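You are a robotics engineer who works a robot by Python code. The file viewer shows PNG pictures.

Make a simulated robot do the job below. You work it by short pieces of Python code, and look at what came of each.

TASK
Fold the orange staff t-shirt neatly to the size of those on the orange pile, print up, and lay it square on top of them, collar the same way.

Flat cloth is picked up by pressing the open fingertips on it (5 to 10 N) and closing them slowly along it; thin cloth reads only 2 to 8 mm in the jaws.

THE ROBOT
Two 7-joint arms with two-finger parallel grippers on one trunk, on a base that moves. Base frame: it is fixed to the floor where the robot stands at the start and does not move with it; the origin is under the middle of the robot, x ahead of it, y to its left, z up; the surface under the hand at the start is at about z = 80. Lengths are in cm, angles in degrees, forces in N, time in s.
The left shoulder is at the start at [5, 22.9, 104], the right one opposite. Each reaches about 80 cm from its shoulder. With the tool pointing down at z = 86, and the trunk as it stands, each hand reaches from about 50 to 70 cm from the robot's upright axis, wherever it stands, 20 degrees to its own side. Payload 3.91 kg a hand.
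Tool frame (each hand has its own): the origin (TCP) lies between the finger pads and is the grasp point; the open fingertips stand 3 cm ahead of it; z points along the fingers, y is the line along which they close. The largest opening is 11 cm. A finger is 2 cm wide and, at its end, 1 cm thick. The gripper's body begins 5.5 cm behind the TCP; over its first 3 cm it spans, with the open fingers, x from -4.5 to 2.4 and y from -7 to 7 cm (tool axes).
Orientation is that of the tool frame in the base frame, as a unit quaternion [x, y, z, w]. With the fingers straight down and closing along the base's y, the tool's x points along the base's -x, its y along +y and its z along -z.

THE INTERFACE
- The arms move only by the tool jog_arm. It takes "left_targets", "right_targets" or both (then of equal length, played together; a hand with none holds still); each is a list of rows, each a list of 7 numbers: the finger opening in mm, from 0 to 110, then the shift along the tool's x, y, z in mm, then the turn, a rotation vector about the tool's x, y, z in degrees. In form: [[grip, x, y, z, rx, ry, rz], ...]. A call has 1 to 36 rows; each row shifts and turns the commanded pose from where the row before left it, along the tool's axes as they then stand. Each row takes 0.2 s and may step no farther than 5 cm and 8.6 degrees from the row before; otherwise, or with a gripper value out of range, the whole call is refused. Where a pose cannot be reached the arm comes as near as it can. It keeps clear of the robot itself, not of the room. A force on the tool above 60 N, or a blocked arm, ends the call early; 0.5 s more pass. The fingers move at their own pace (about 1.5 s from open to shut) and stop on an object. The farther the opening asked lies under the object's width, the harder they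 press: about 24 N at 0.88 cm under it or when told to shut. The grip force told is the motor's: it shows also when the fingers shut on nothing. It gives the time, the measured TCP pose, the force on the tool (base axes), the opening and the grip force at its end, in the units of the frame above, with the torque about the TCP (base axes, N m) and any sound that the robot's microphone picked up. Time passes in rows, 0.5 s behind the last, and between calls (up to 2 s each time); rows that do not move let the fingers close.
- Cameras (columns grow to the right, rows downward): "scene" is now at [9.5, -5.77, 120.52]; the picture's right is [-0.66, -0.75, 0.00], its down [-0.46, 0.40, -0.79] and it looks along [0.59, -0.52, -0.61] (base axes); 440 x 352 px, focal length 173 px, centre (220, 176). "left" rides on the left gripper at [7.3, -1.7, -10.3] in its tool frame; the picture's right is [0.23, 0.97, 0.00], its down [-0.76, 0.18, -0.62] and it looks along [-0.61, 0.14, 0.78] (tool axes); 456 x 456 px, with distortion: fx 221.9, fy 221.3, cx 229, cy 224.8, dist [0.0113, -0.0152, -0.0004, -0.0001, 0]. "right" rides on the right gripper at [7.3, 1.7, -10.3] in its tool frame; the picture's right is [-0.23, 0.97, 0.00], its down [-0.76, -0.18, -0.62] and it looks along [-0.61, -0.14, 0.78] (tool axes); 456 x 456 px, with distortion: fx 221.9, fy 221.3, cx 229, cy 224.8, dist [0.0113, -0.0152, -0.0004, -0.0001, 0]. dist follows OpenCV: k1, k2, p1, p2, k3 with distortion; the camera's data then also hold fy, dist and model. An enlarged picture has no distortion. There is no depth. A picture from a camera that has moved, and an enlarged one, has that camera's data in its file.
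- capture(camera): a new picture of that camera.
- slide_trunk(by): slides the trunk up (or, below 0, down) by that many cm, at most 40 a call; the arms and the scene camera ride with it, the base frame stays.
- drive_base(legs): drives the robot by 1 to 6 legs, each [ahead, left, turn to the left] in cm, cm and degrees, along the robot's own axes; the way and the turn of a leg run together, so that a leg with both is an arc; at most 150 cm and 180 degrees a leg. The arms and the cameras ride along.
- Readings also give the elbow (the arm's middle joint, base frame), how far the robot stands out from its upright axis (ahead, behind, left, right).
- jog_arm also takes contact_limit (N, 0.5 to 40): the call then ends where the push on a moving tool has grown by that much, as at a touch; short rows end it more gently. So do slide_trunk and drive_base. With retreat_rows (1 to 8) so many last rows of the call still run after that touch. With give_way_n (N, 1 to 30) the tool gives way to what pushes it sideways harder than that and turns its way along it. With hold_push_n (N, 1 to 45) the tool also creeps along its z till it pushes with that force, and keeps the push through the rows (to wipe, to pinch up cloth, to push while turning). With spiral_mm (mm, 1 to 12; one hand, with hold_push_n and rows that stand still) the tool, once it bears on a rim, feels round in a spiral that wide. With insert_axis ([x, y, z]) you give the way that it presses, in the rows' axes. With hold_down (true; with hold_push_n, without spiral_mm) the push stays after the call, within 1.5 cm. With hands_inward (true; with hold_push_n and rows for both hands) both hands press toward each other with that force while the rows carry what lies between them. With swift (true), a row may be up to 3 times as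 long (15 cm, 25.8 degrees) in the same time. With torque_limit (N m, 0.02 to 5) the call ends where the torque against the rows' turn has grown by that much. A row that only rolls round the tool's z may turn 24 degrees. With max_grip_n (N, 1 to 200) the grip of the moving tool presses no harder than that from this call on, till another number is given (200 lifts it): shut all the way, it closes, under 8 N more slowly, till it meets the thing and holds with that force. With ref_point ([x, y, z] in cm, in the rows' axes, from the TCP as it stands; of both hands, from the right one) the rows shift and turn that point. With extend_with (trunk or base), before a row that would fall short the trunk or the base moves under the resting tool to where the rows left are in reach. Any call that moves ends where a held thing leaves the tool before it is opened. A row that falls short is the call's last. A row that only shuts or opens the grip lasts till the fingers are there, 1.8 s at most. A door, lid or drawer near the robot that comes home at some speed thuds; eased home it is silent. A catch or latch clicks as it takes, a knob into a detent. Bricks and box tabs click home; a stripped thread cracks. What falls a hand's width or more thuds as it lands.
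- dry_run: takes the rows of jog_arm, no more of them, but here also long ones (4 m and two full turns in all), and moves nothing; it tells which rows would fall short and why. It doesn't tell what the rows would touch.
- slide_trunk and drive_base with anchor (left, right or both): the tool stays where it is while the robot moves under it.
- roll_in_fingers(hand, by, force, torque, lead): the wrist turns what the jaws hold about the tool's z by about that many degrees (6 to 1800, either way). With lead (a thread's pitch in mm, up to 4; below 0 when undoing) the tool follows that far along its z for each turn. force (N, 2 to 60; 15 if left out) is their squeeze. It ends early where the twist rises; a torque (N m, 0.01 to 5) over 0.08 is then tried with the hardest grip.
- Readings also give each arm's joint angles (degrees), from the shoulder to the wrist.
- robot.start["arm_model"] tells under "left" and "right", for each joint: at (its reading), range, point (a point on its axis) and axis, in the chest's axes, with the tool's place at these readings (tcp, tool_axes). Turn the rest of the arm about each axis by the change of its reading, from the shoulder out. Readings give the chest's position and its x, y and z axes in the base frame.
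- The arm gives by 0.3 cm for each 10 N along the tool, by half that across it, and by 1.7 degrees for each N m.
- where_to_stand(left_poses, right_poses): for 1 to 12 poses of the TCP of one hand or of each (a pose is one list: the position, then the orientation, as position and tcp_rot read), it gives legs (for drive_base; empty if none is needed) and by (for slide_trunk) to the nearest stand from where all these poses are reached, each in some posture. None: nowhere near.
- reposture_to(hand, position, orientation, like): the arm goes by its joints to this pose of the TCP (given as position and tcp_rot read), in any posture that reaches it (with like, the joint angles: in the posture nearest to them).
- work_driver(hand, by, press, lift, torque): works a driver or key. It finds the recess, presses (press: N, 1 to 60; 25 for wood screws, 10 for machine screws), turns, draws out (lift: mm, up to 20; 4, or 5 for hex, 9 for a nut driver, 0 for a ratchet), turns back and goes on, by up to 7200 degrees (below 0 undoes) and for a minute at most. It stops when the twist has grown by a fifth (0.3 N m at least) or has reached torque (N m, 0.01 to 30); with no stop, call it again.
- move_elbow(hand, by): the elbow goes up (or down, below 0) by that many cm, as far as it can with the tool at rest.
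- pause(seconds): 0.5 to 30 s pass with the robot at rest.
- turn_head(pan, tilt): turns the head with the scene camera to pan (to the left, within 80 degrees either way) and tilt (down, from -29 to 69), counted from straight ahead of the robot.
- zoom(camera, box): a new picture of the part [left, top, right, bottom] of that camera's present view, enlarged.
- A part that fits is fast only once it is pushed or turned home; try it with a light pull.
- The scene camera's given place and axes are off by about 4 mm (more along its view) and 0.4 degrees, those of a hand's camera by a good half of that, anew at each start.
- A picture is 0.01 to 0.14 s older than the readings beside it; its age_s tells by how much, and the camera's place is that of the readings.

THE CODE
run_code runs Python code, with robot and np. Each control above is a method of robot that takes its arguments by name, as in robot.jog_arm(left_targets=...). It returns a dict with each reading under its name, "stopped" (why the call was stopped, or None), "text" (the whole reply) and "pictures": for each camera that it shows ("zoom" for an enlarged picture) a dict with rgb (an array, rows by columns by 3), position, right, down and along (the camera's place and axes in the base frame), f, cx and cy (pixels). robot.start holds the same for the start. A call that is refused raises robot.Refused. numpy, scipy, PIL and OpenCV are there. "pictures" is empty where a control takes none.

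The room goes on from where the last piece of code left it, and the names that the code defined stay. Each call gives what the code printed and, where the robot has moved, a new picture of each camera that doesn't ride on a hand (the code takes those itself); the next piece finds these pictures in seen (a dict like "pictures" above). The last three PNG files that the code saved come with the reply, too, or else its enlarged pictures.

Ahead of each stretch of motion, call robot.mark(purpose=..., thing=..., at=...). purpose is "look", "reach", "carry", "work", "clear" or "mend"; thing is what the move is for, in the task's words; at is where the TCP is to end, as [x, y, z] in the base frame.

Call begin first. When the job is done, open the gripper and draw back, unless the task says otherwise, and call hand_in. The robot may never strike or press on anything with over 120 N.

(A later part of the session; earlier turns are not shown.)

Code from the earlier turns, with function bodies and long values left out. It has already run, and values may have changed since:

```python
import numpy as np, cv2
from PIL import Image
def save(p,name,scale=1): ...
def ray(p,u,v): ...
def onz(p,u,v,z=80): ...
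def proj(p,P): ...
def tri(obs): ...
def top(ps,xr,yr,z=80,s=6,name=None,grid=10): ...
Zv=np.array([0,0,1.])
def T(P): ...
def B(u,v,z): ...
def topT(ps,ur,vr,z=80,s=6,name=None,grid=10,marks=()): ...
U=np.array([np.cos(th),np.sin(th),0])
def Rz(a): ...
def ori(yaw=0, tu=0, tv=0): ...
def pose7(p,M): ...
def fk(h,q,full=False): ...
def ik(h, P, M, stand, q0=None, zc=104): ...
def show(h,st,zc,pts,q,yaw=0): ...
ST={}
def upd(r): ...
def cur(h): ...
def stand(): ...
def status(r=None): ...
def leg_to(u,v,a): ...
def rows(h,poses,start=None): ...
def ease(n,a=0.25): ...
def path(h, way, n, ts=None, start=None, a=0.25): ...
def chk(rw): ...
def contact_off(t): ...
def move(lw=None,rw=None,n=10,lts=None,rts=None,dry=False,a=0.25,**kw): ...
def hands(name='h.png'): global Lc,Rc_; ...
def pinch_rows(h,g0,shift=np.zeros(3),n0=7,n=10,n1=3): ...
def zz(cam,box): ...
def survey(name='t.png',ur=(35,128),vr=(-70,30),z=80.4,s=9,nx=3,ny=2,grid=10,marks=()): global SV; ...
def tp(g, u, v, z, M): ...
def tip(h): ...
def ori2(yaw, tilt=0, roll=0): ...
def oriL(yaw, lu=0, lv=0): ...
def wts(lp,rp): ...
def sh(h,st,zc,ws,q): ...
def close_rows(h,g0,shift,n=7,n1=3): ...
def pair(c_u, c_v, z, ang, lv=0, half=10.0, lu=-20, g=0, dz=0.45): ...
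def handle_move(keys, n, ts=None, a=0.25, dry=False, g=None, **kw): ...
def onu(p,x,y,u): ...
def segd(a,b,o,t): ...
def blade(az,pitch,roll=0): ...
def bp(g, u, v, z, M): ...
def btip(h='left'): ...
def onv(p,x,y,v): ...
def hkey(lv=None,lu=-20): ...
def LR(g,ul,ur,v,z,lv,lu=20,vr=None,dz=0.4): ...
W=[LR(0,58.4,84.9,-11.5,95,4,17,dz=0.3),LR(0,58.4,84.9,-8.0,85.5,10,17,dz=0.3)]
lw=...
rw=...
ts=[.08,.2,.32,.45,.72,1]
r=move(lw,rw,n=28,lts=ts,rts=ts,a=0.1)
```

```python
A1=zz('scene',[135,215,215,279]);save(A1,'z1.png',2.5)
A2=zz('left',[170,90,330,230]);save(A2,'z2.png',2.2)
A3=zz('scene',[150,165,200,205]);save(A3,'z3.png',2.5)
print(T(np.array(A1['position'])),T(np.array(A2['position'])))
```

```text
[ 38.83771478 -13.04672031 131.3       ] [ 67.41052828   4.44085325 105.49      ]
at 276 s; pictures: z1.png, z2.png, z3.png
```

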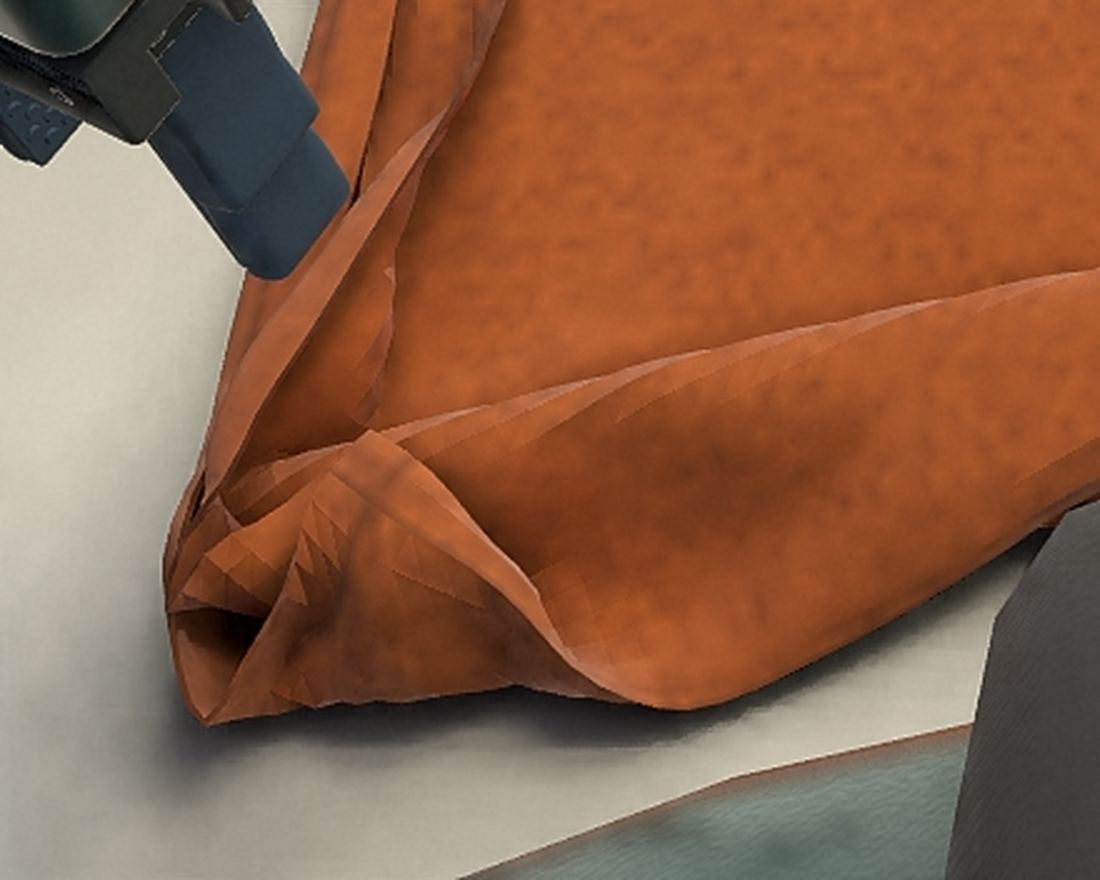

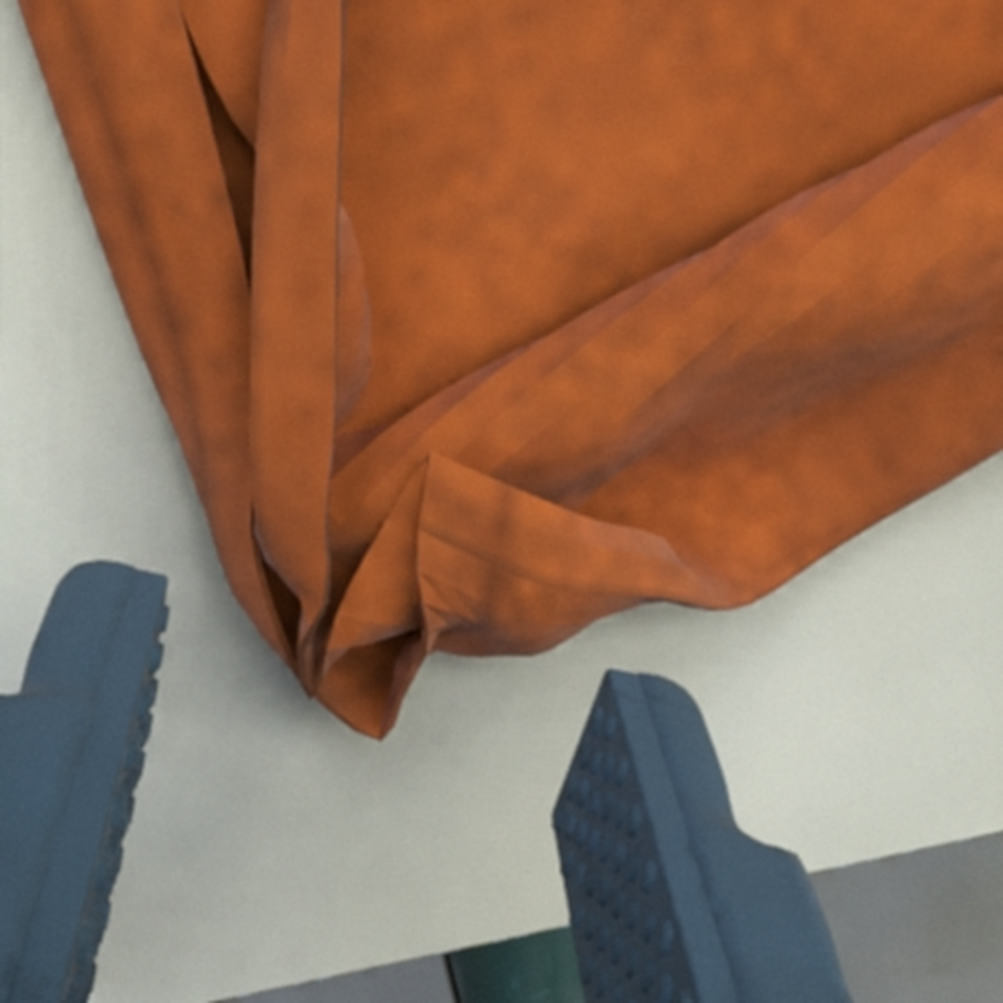

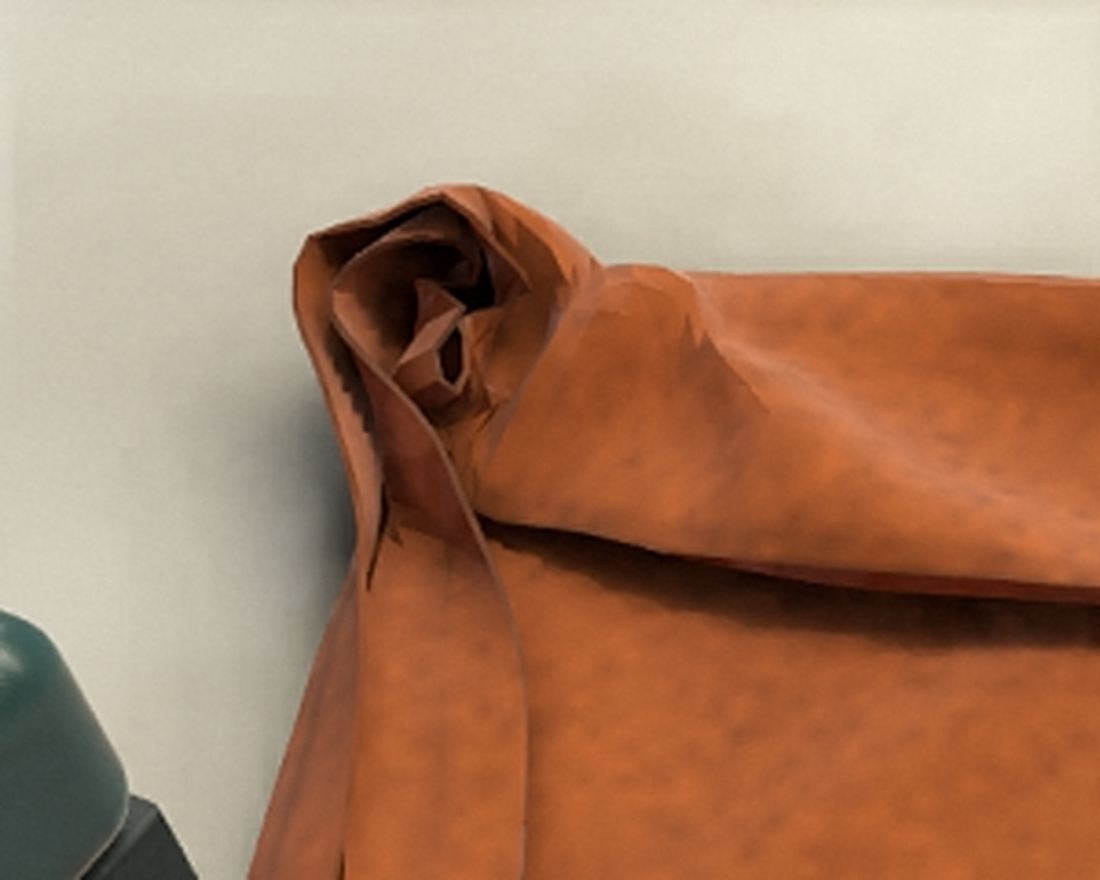

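```python
A4=zz('scene',[260,170,380,270]);save(A4,'z1.png',2.5)
A5=zz('right',[90,0,390,230]);save(A5,'z2.png',2.4)
a=topT([Rc_,A5],(54,92),(-62,-24),z=81.2,s=22,grid=2,name='z3.png')
print(T(np.array(A5['position'])))
```

```text
[ 65.44945833 -44.04366701 106.82      ]
at 276 s; pictures: z1.png, z2.png, z3.png
```

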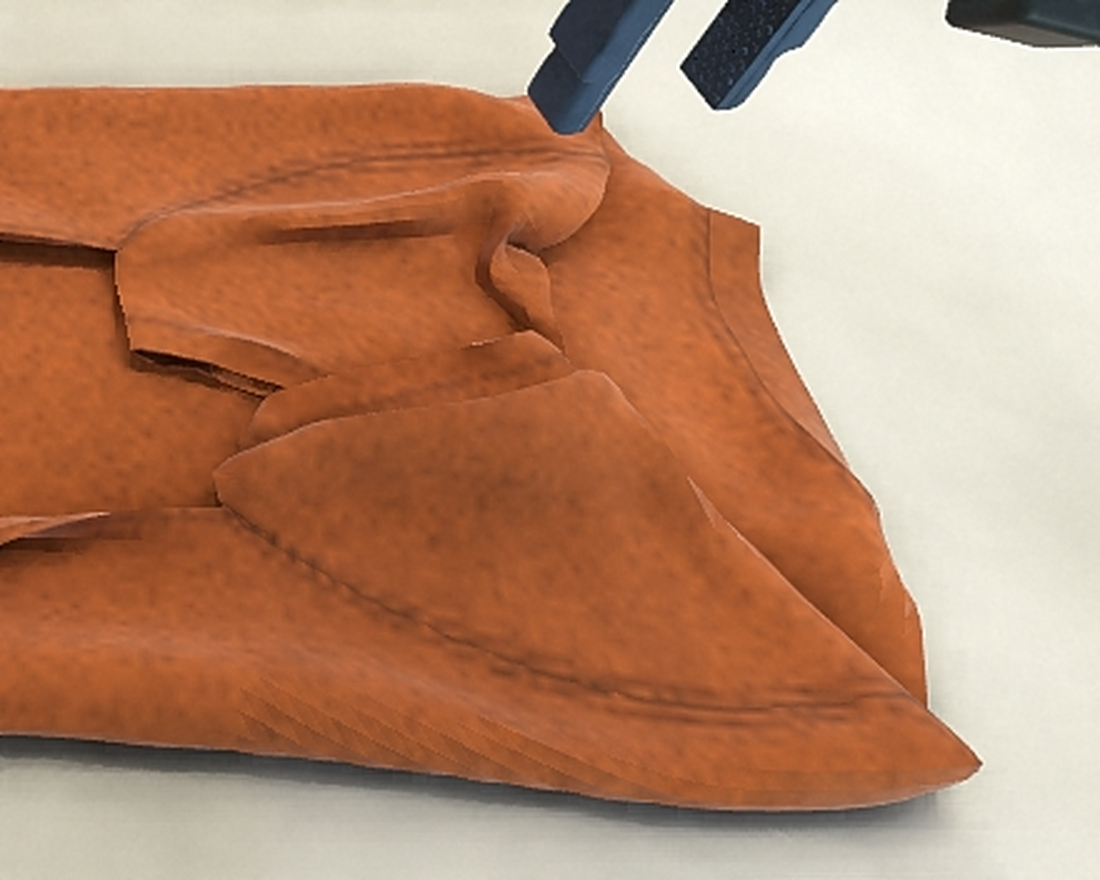

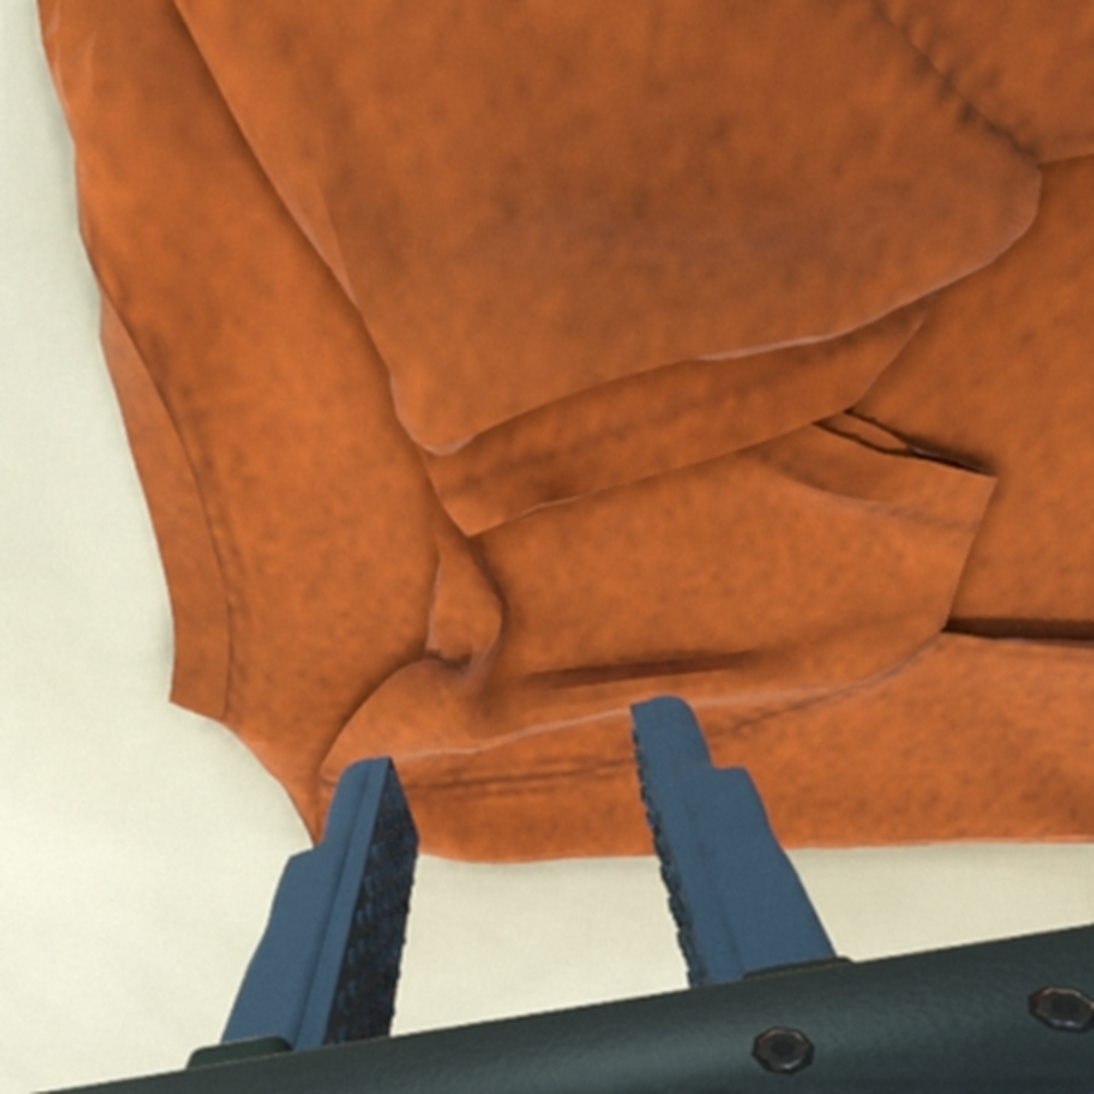

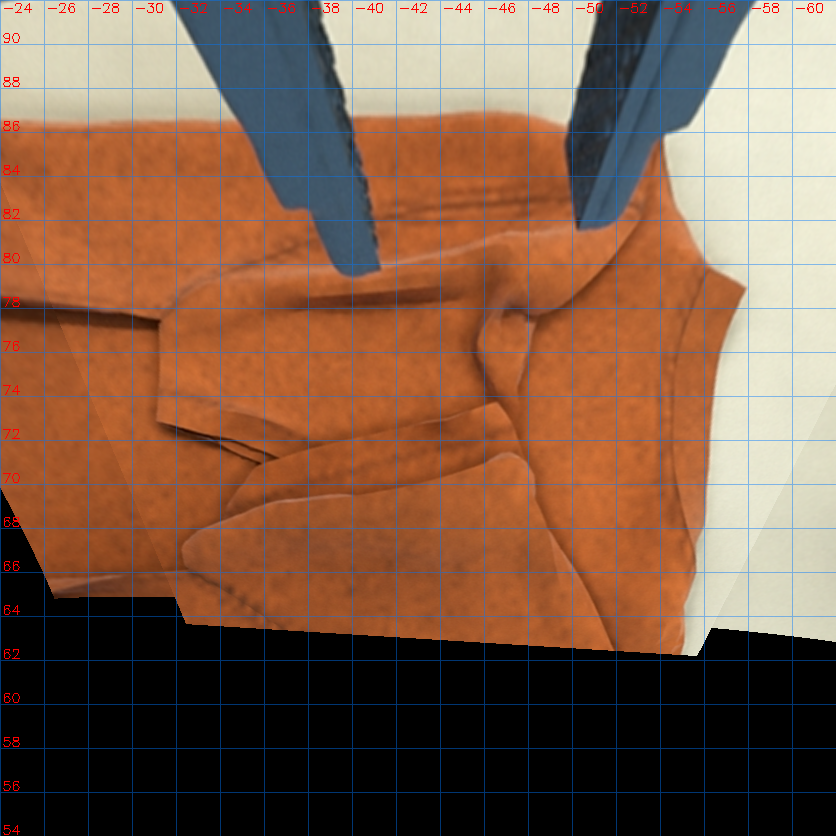

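```python
for n,(a,b) in dict(cuffN=((532,331),(468,535)),pleatN=((595,371),(440,453)),tipF=((760,227),(171,700)),armpitF=((118,250),(944,630)),cuffFlow=((131,351),(996,478)),notch=((510,243),(428,656)),crest=((505,178),(475,748)),shoulderF=((607,162),(320,778)),armpitN=((221,506),(1040,165)),rollbase=((350,232),(640,668))).items():
    P,e=tri([(A4,a[0]/2.5,a[1]/2.5),(A5,b[0]/2.4,b[1]/2.4)]);print(n,np.round(T(P),1),e)
for n,(a,b) in dict(hemN=((371,430),(430,452)),loopN=((206,724),(380,738)),foldN=((168,610),(312,696)),edge=((680,709),(735,606))).items():
    P,e=tri([(A1,a[0]/2.5,a[1]/2.5),(A2,b[0]/2.2,b[1]/2.2)]);print(n,np.round(T(P),1),e)
for z in (82,83,84,85):
    print(z,[np.round(T(onz(A3,x/2.5,y/2.5,z)),1).tolist() for x,y in ((465,310),(420,280),(480,515),(700,560),(295,270))])
```

```text
cuffN [ 73.6 -46.6  81.3] [np.float64(0.03), np.float64(0.03)]
pleatN [ 70.9 -47.   82.9] [np.float64(0.16), np.float64(0.16)]
tipF [ 78.4 -57.5  82. ] [np.float64(0.06), np.float64(0.06)]
armpitF [ 77.5 -31.2  81.2] [np.float64(0.06), np.float64(0.06)]
cuffFlow [ 73.  -30.9  80.7] [np.float64(0.01), np.float64(0.01)]
notch [ 78.5 -48.3  80.1] [np.float64(0.39), np.float64(0.39)]
crest [ 79.5 -46.7  83.8] [np.float64(0.14), np.float64(0.14)]
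shoulderF [ 82.1 -53.   81.6] [np.float64(0.0), np.float64(0.0)]
armpitN [ 66.1 -32.5  81.2] [np.float64(0.05), np.float64(0.05)]
rollbase [ 78.4 -41.   81.2] [np.float64(0.1), np.float64(0.1)]
hemN [59.1  3.5 83. ] [np.float64(0.08), np.float64(0.08)]
loopN [53.7  5.4 82.5] [np.float64(0.07), np.float64(0.07)]
foldN [55.4  6.3 83.5] [np.float64(0.07), np.float64(0.07)]
edge [54.2 -2.6 80.8] [np.float64(0.81), np.float64(0.81)]
82 [[86.2, 6.6, 82.0], [86.9, 7.6, 82.0], [81.3, 5.4, 82.0], [80.4, 1.5, 82.0], [87.2, 9.9, 82.0]]
83 [[85.2, 6.2, 83.0], [85.9, 7.2, 83.0], [80.5, 5.0, 83.0], [79.5, 1.2, 83.0], [86.2, 9.5, 83.0]]
84 [[84.3, 5.8, 84.0], [85.0, 6.8, 84.0], [79.6, 4.6, 84.0], [78.7, 0.9, 84.0], [85.2, 9.0, 84.0]]
85 [[83.3, 5.4, 85.0], [84.0, 6.3, 85.0], [78.7, 4.3, 85.0], [77.8, 0.6, 85.0], [84.2, 8.5, 85.0]]
at 276 s; pictures: none, as the robot has not moved
```

```python
robot.mark(purpose='mend',thing='far flap of the orange t-shirt: take it at the sleeve root and hem',at=B(79.5,-47.5,85).tolist())
lw=[tp(46,70,4,92.5,oriL(122,3,-2)),tp(44,80,2.5,89,oriL(92,6,0))]
rw=[tp(46,77,-46.3,92,oriL(-42,5,-1)),tp(50,79.6,-47.5,88.5,oriL(-90,5,0))]
r=move(lw,rw,n=16,lts=[.5,1],rts=[.5,1],a=0.15)
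if r:
    hands();A2=zz('left',[140,90,330,270]);save(A2,'z2.png',2.2);A5=zz('right',[130,80,330,270]);save(A5,'z3.png',2.2)
```

```text
{'left_targets': (np.float64(15.7), np.float64(4.7)), 'right_targets': (np.float64(6.8), np.float64(7.3))}
stopped: None t 279.4
stand [ 27.5 -13.4   0.2] chest z 115.82
left uvz [79.64  2.53 91.88] lean u,v [6.1 0.1] gap 4.49 gf 0.0 F [0.2, -0.3, -0.5] q [ 87  34 -94  90 -98  80 -32]
right uvz [ 79.41 -47.53  91.44] lean u,v [ 4.6 -0. ] gap 5.02 gf 0.0 F [-0.1, 0.2, 0.6] q [  96   56 -108   88  -88   73  -59]
at 279 s; pictures: scene, h.png, z2.png, z3.png
```

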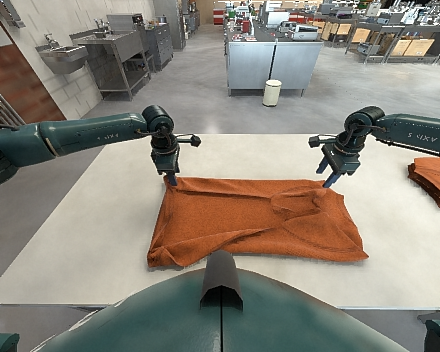

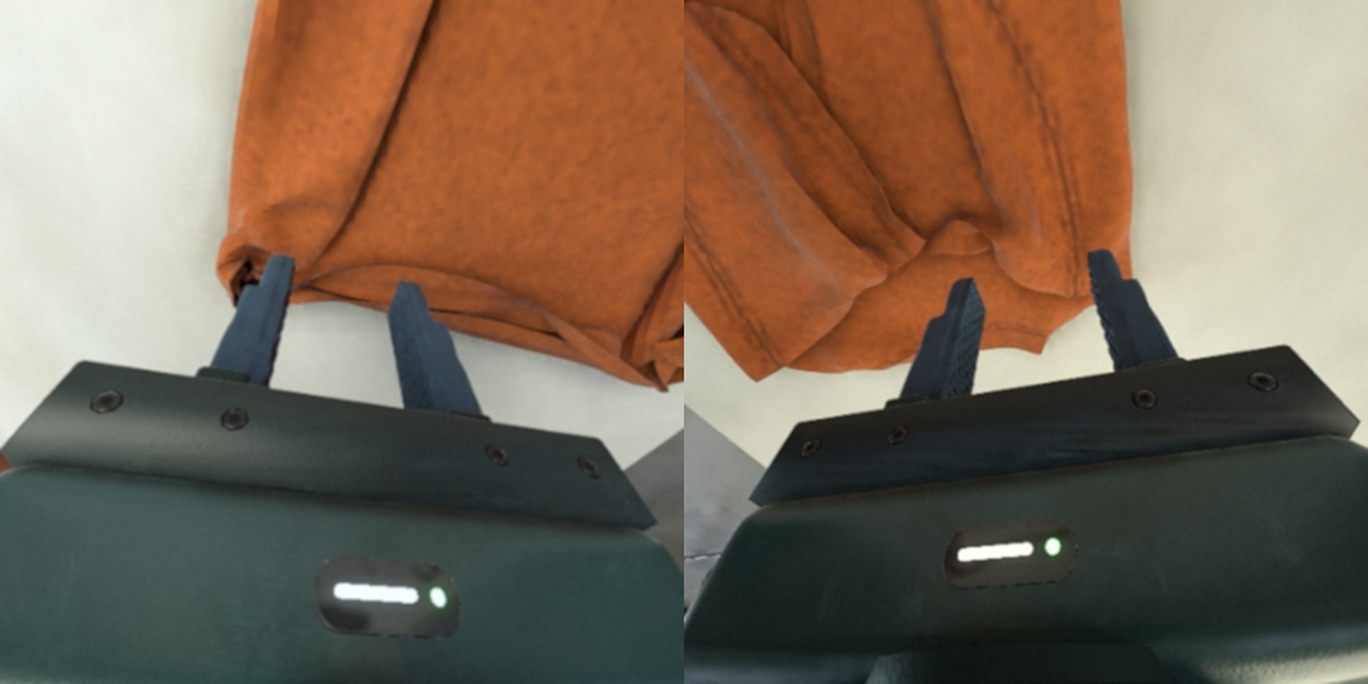

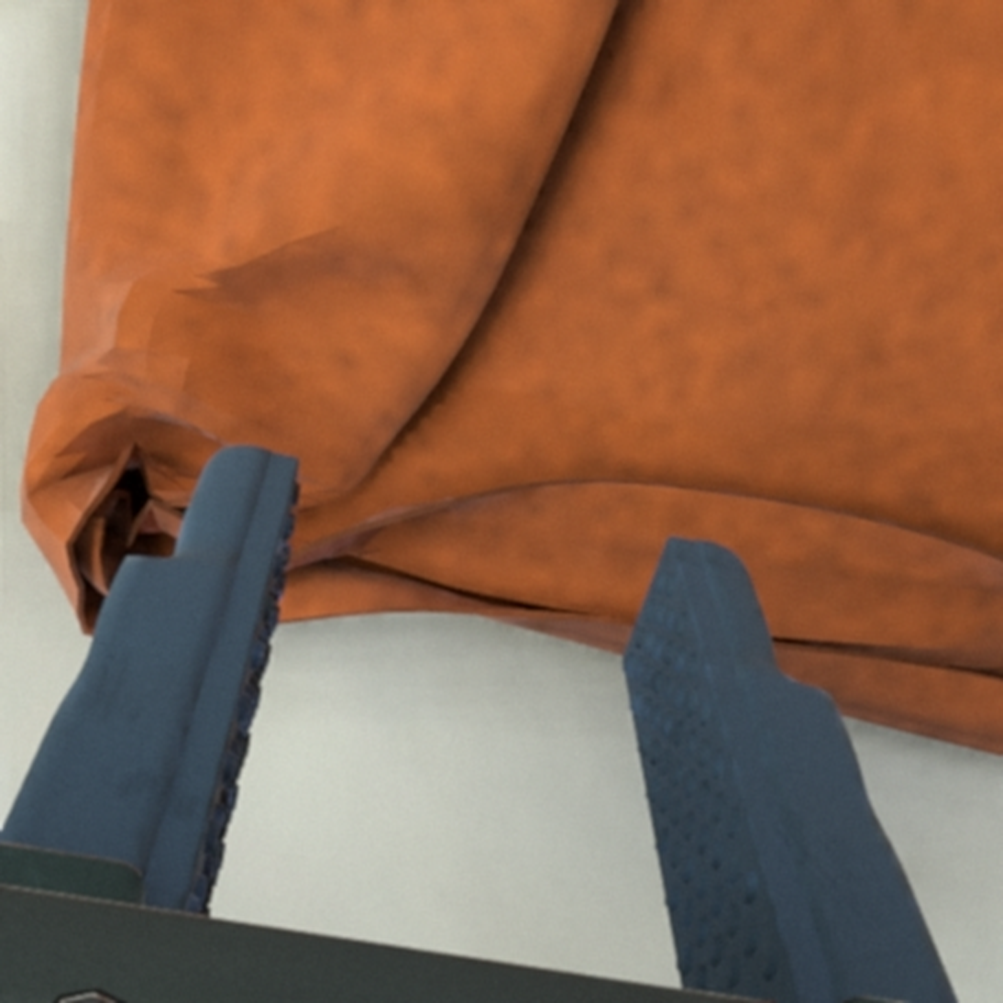

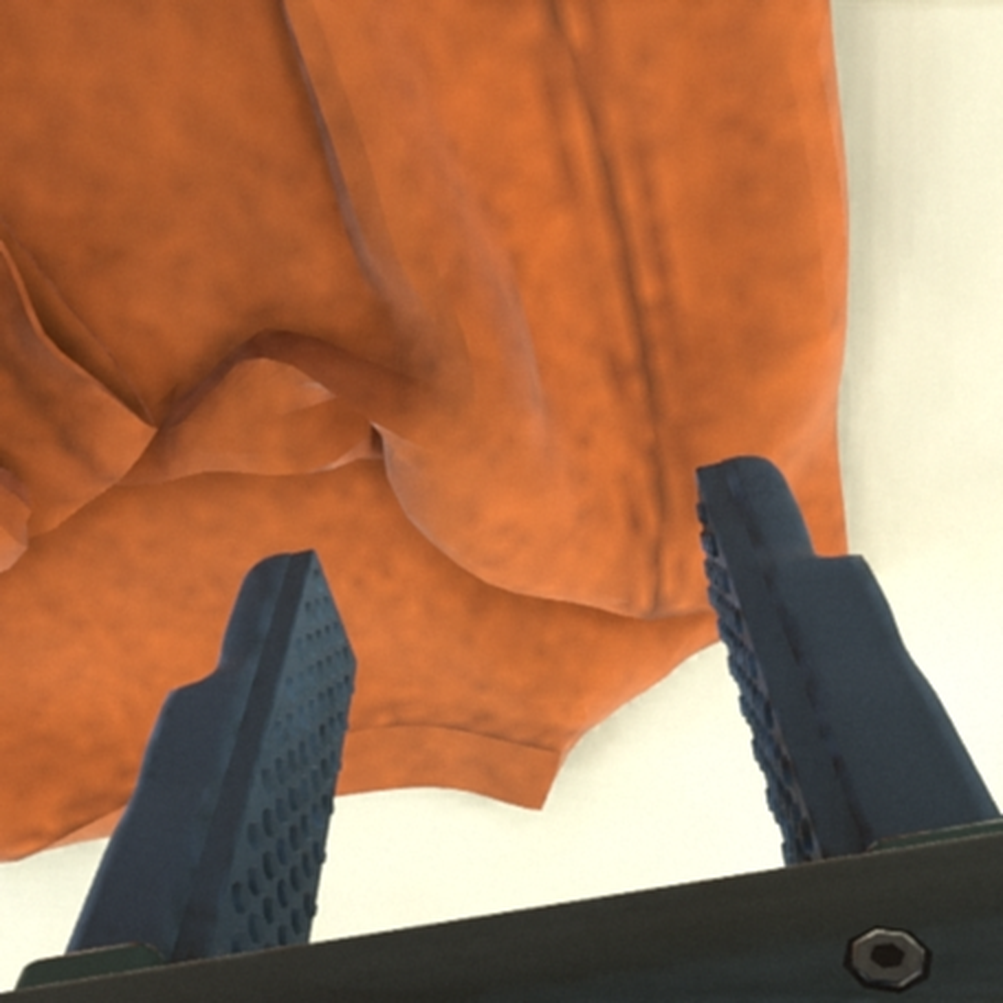

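```python
def cross_curve(pa,pts,sa,pb,ptsb,sb):
    # points on a curve in picture a, matched with the curve in picture b
    cb=np.array(ptsb,float)/sb;tt=np.linspace(0,len(cb)-1,200);cb=np.c_[np.interp(tt,range(len(cb)),cb[:,0]),np.interp(tt,range(len(cb)),cb[:,1])]
    for x,y in pts:
        res=[tri([(pa,x/sa,y/sa),(pb,q[0],q[1])]) for q in cb];i=int(np.argmin([np.linalg.norm(np.cross(P-ray(pa,x/sa,y/sa)[0],ray(pa,x/sa,y/sa)[1])) for P,e in res]))
        print((x,y),np.round(T(res[i][0]),1),res[i][1][0],np.round(cb[i]*sb))
cross_curve(A3,[(480,515),(560,530),(660,552),(800,566),(1000,580)],2.5,A2,[(300,505),(345,495),(395,440),(450,365),(500,275),(545,175),(585,75),(615,0)],2.2)
for n,(a,b) in dict(peak=((420,281),(132,450)),cone=((465,308),(175,512)),rimL=((310,237),(85,632))).items():
    P,e=tri([(A3,a[0]/2.5,a[1]/2.5),(A2,b[0]/2.2,b[1]/2.2)]);print(n,np.round(T(P),1),e)
print('right')
for n,(a,b) in dict(cuffN=((532,331),(157,430)),tipF=((760,227),(541,808)),notch=((510,243),(374,424)),shoulderF=((607,162),(655,615)),lump=((478,268),(262,335)),lumpfront=((565,240),(420,530))).items():
    P,e=tri([(A4,a[0]/2.5,a[1]/2.5),(A5,b[0]/2.2,b[1]/2.2)]);print(n,np.round(T(P),1),e)
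cross_curve(A4,[(535,250),(565,238),(590,215),(603,190)],2.5,A5,[(378,440),(390,490),(420,530),(470,570),(540,597),(620,615),(655,615)],2.2)
```

```text
(480, 515) [82.   5.7 81.2] 0.0 [369. 469.]
(560, 530) [81.4  4.1 81.6] 0.0 [417. 411.]
(660, 552) [80.8  2.3 81.7] 0.01 [471. 328.]
(800, 566) [80.3 -0.2 81.9] 0.01 [538. 190.]
(1000, 580) [80.  -3.3 81.9] 0.3 [615.   0.]
peak [86.6  7.  81.9] [np.float64(0.59), np.float64(0.59)]
cone [85.   6.3 83.4] [np.float64(0.2), np.float64(0.2)]
rimL [86.3  9.2 83.9] [np.float64(0.18), np.float64(0.18)]
right
cuffN [ 73.8 -46.9  81. ] [np.float64(0.12), np.float64(0.12)]
tipF [ 78.9 -58.2  81.2] [np.float64(0.03), np.float64(0.03)]
notch [ 77.9 -47.6  81.4] [np.float64(0.24), np.float64(0.24)]
shoulderF [ 82.5 -53.4  81.3] [np.float64(0.1), np.float64(0.1)]
lump [ 76.5 -45.6  81.5] [np.float64(0.14), np.float64(0.14)]
lumpfront [ 78.1 -49.9  81.3] [np.float64(0.23), np.float64(0.23)]
(535, 250) [ 77.8 -48.4  81.1] 0.01 [380. 448.]
(565, 238) [ 77.9 -49.4  81.7] 0.0 [403. 507.]
(590, 215) [ 78.7 -50.6  82.2] 0.0 [457. 560.]
(603, 190) [ 79.9 -51.5  82.4] 0.0 [526. 592.]
at 279 s; pictures: none, as the robot has not moved
```

```python
Ml=oriL(92,15,0);Mr=oriL(-90,5,0)
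r=move([tp(44,81.2,1.6,81.55,Ml)],[tp(50,79.7,-48.7,81.1,Mr)],n=8)
if r and ST['left_contact_force'][2]<2.5 and ST['right_contact_force'][2]<3.5:
    r=robot.jog_arm(left_targets=close_rows('left',44,1.2*U-0.45*Zv,n=8,n1=3),right_targets=close_rows('right',50,0*U,n=8,n1=3));status(r)
    print(tip('left'),tip('right'))
    a=zz('left',[130,70,350,290]);b=zz('right',[110,70,330,290])
    Image.fromarray(np.hstack([a['rgb'],b['rgb']])).resize((1368,684),Image.LANCZOS).save('h.png')
```

```text
{'left_targets': (np.float64(11.4), np.float64(1.3)), 'right_targets': (np.float64(11.3), np.float64(0.1))}
stopped: None t 281.5
stand [ 27.5 -13.4   0.2] chest z 115.82
left uvz [80.41  1.54 84.51] lean u,v [15.   0.1] gap 4.18 gf 0.1 F [0.5, -0.4, -0.5] q [  79   33  -99   91 -113   69  -25]
right uvz [ 79.39 -48.63  84.15] lean u,v [ 5.1 -0. ] gap 5.02 gf 0.0 F [0.0, 0.3, 0.5] q [  87   55 -110   83  -92   64  -60]
stopped: None t 283.8
stand [ 27.5 -13.4   0.2] chest z 115.82
left uvz [81.55  1.63 84.07] lean u,v [15.   0.2] gap 0.23 gf 24.5 F [0.4, -0.4, -0.6] q [  79   32  -98   88 -113   68  -27]
right uvz [ 79.38 -48.61  84.18] lean u,v [ 5.1 -0. ] gap 0.32 gf 23.7 F [0.1, 0.4, 0.5] q [  87   55 -110   83  -92   64  -60]
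[82.32680993  1.63588289 81.17275866] [ 79.64167787 -48.6123712   81.19167538]
at 284 s; pictures: scene, h.png
```

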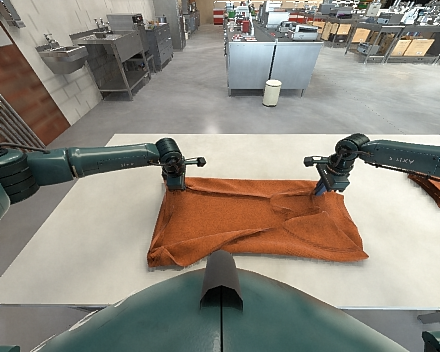

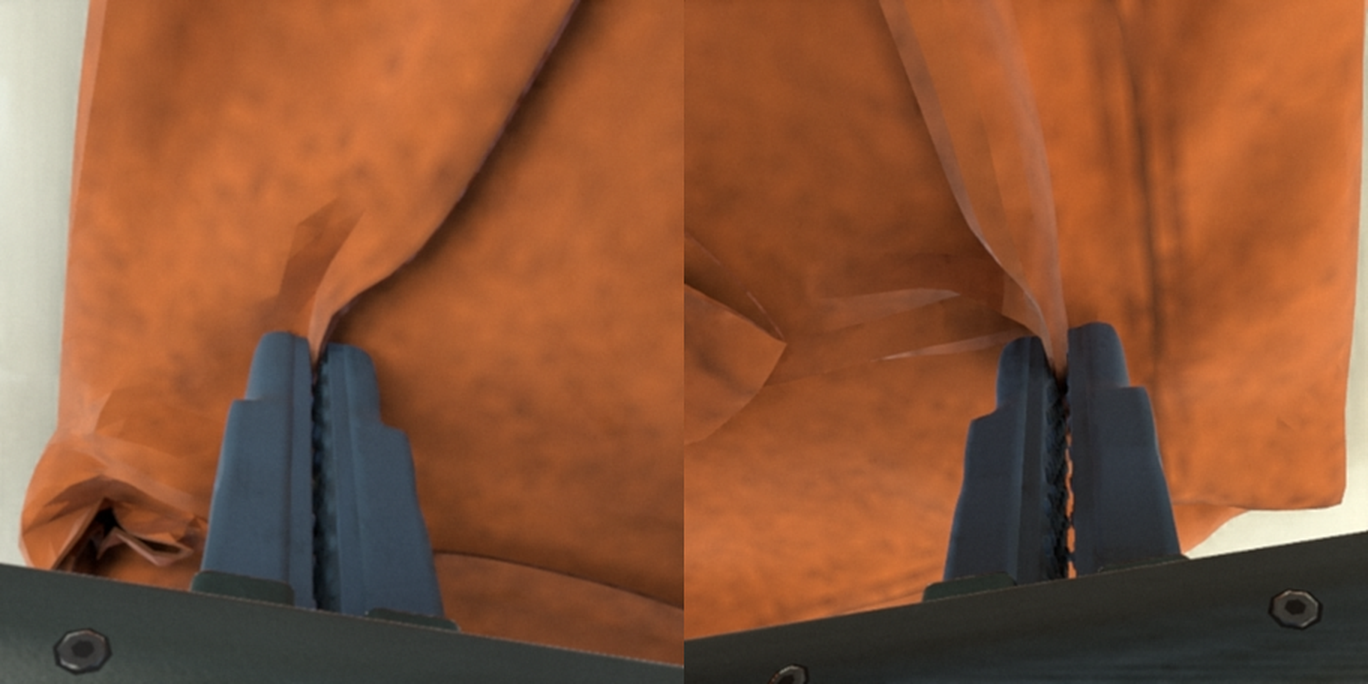

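```python
robot.mark(purpose='mend',thing='orange t-shirt: draw the far flap in',at=B(74.8,2,85.5).tolist())
lw=[tp(0,81.3,1.8,85,oriL(92,17,0)),tp(0,78.8,2.2,85.8,oriL(92,21,0)),tp(0,76.3,2.4,83.2,oriL(92,25,0))]
rw=[tp(0,78.8,-48.7,83.6,oriL(-90,10,0)),tp(0,77,-48.8,84.3,oriL(-90,17,0)),tp(0,75.0,-48.9,82.8,oriL(-90,24,0))]
r=move(lw,rw,n=11,lts=[.33,.66,1],rts=[.33,.66,1])
if r:
    hands();_=survey(ur=(48,98),z=81.2,vr=(-70,15),s=13,grid=5);A3=zz('scene',[150,165,210,213]);save(A3,'z3.png',2.5)
```

```text
{'left_targets': (np.float64(13.9), np.float64(1.3)), 'right_targets': (np.float64(9.5), np.float64(2.3))}
stopped: None t 286.5
stand [ 27.5 -13.4   0.2] chest z 115.87
left uvz [75.07  2.37 85.89] lean u,v [24.6  0.1] gap 0.23 gf 23.8 F [0.4, -0.6, -0.7] q [  80   42 -102  112 -130   70   -8]
right uvz [ 73.86 -48.92  85.49] lean u,v [24.   0.1] gap 0.32 gf 23.4 F [0.1, 0.4, 0.3] q [  87   73 -111  111 -120   50  -40]
at 286 s; pictures: scene, h.png, t.png, z3.png
```

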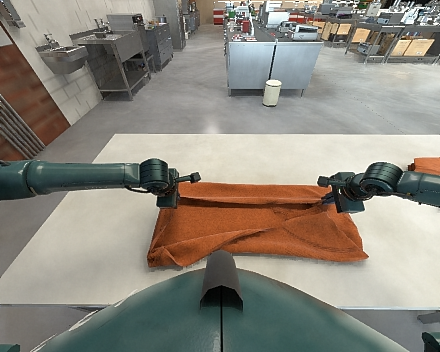

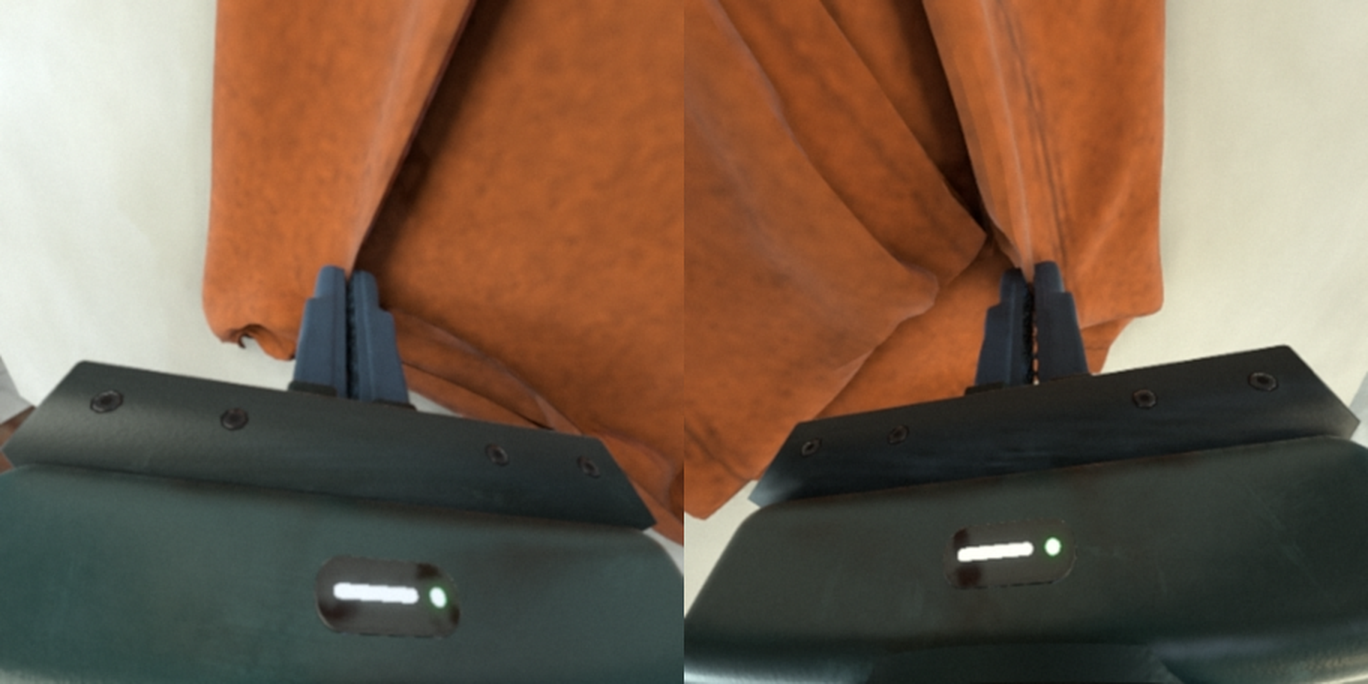

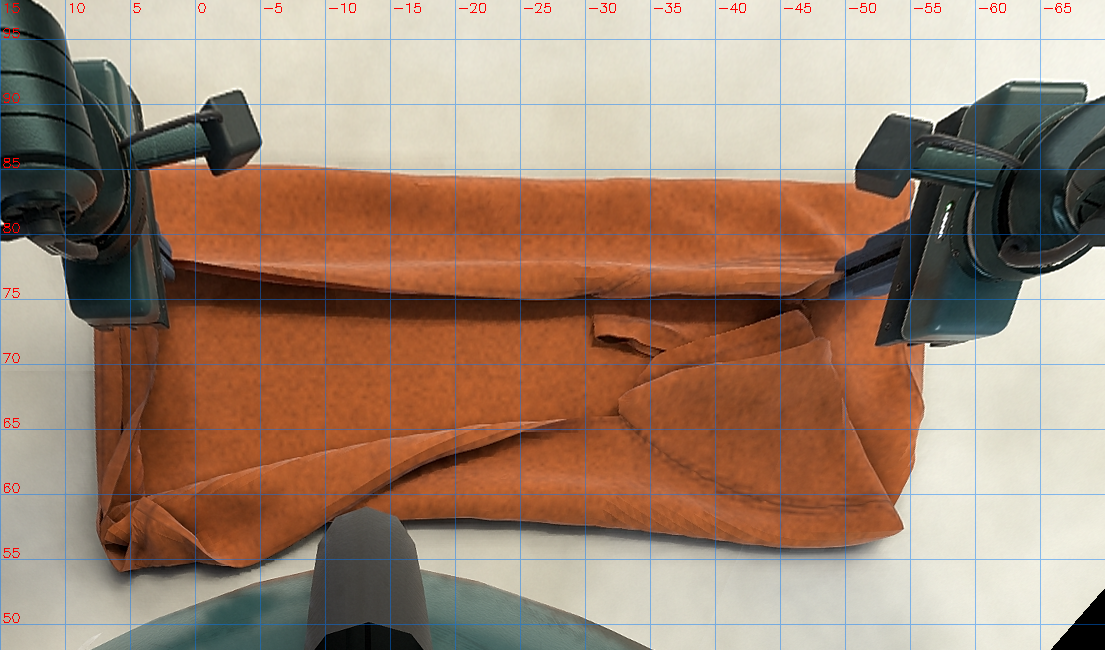

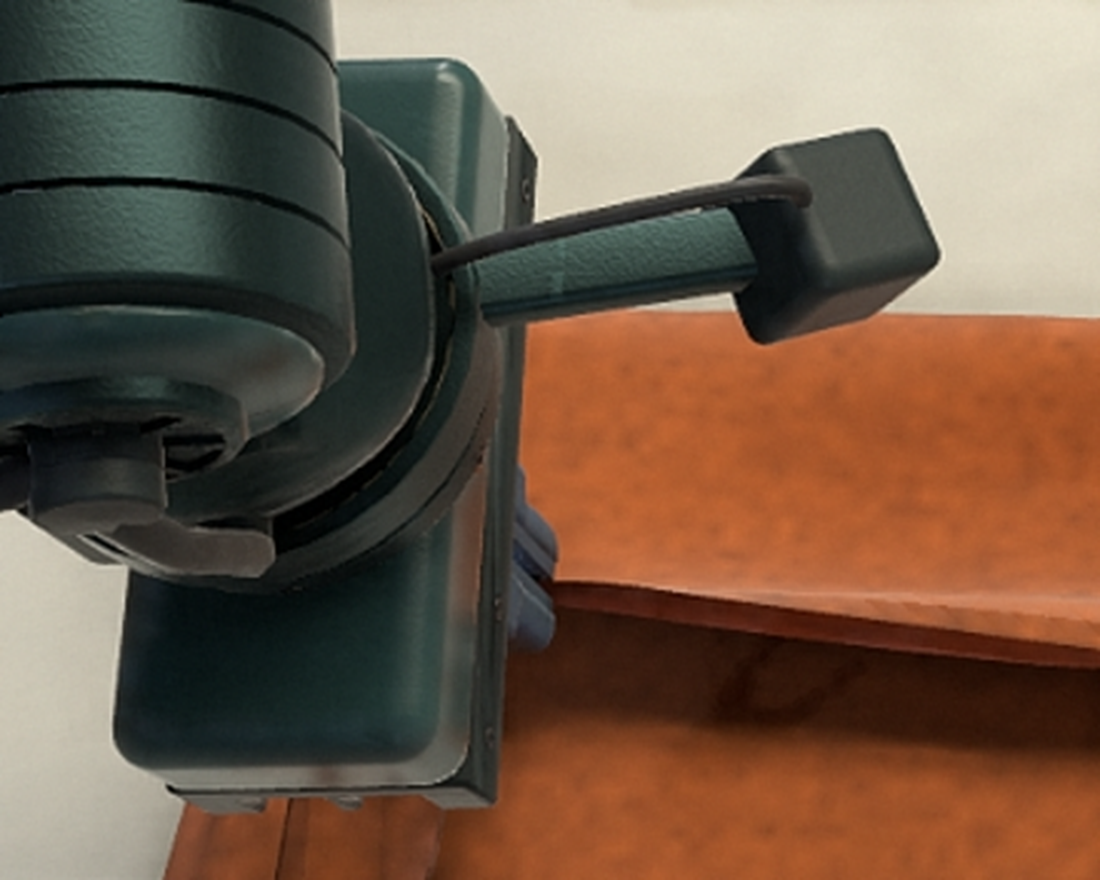

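```python
A2=zz('left',[120,160,290,290]);save(A2,'z2.png',2.2)
a=topT([Lc,A2],(62,92),(-12,14),z=81.5,s=26,grid=2,name='z1.png')
```

```text
at 286 s; pictures: z2.png, z1.png
```

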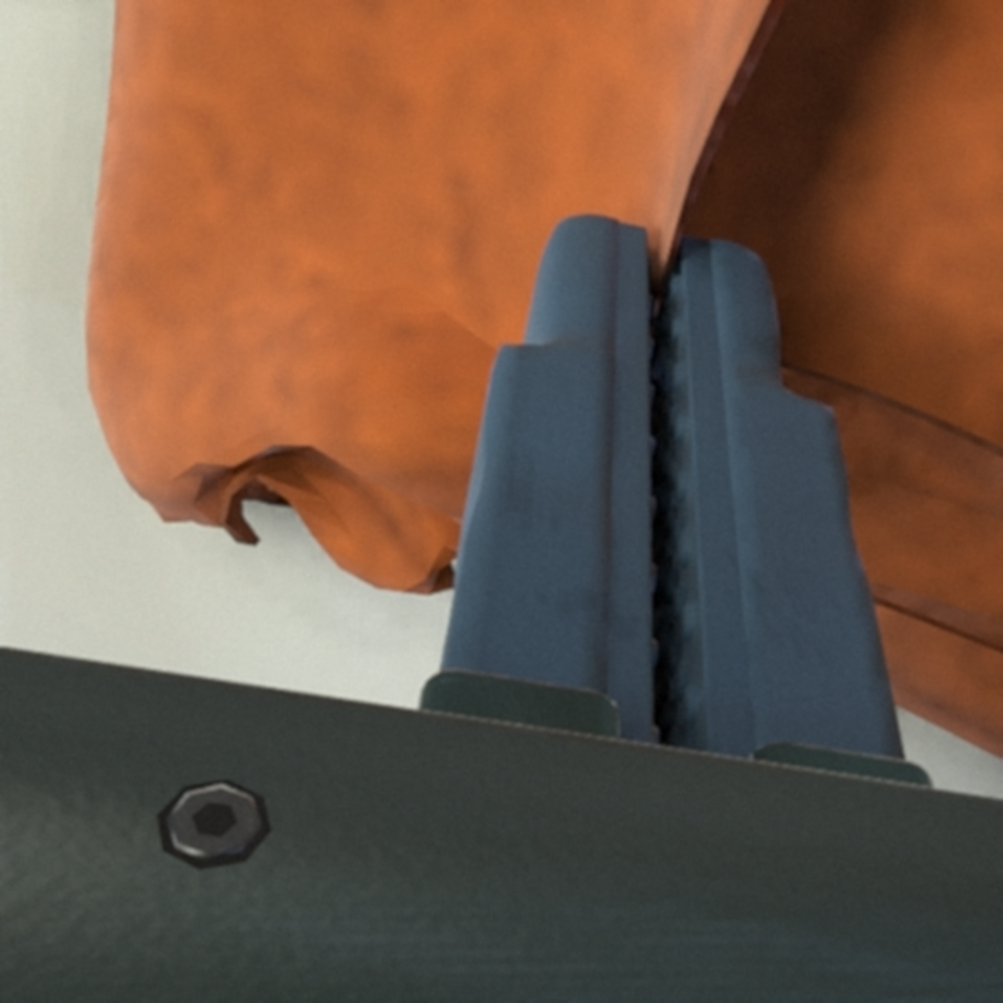

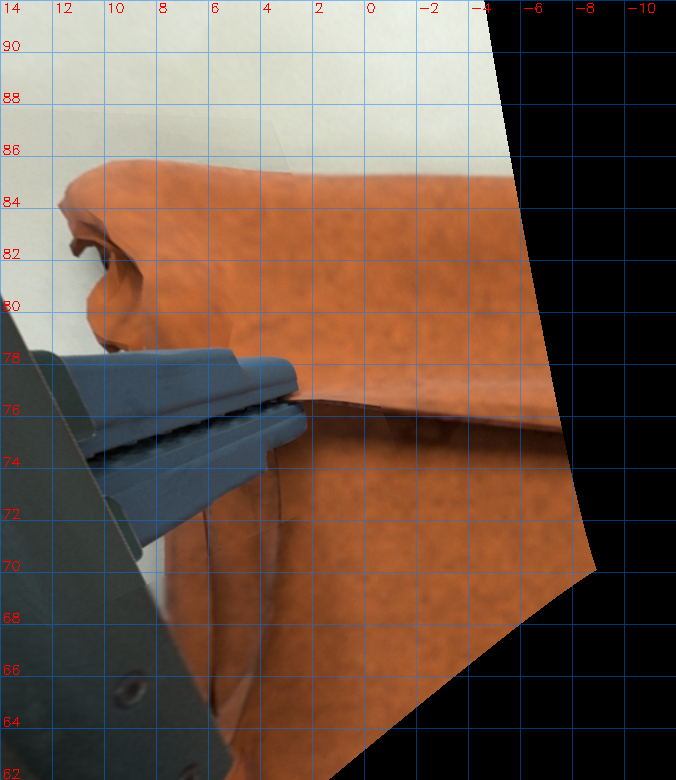

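```python
robot.mark(purpose='mend',thing='near flap of the orange t-shirt: take its hem corner and sleeve',at=B(59.3,3,85.5).tolist())
lw=[tp(0,75.9,2.4,82.4,oriL(92,25,0)),tp(26,74.6,2.3,82.6,oriL(92,22,0)),tp(36,73,2.2,84,oriL(92,16,0)),tp(40,68,2.3,88.5,oriL(92,3,0)),tp(42,59.2,2.8,88,oriL(92,-14,0))]
rw=[tp(0,74.7,-48.9,82.4,oriL(-90,23,0)),tp(22,74.2,-49.1,83.2,oriL(-90,19,0)),tp(32,73.4,-49.3,85,oriL(-90,13,0)),tp(42,72,-48,87.8,oriL(-88,3,0)),tp(48,70.2,-46.3,87.8,oriL(-85,-6,0))]
ts=[.1,.28,.42,.65,1]
r=move(lw,rw,n=17,lts=ts,rts=ts,a=0.1)
if r:
    hands();_=survey(ur=(48,98),z=81.2,vr=(-70,15),s=13,grid=5)
    A2=zz('left',[140,110,330,290]);A5=zz('right',[130,100,330,290])
    Image.fromarray(np.hstack([A2['rgb'],A5['rgb']])).resize((1824,912),Image.LANCZOS).save('z2.png')
```

```text
{'left_targets': (np.float64(20.3), np.float64(3.6)), 'right_targets': (np.float64(11.2), np.float64(2.8))}
stopped: None t 290.3
stand [ 27.5 -13.4   0.2] chest z 115.92
left uvz [59.85  2.82 90.9 ] lean u,v [-13.7   0. ] gap 4.12 gf 0.0 F [0.3, -0.3, -0.1] q [ 84  47 -96 122 -86  87 -14]
right uvz [ 70.47 -46.3   90.75] lean u,v [-5.8  0.1] gap 4.81 gf 0.0 F [0.2, 0.0, 0.6] q [  96   64 -109  102  -87   81  -57]
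at 290 s; pictures: scene, h.png, t.png, z2.png
```

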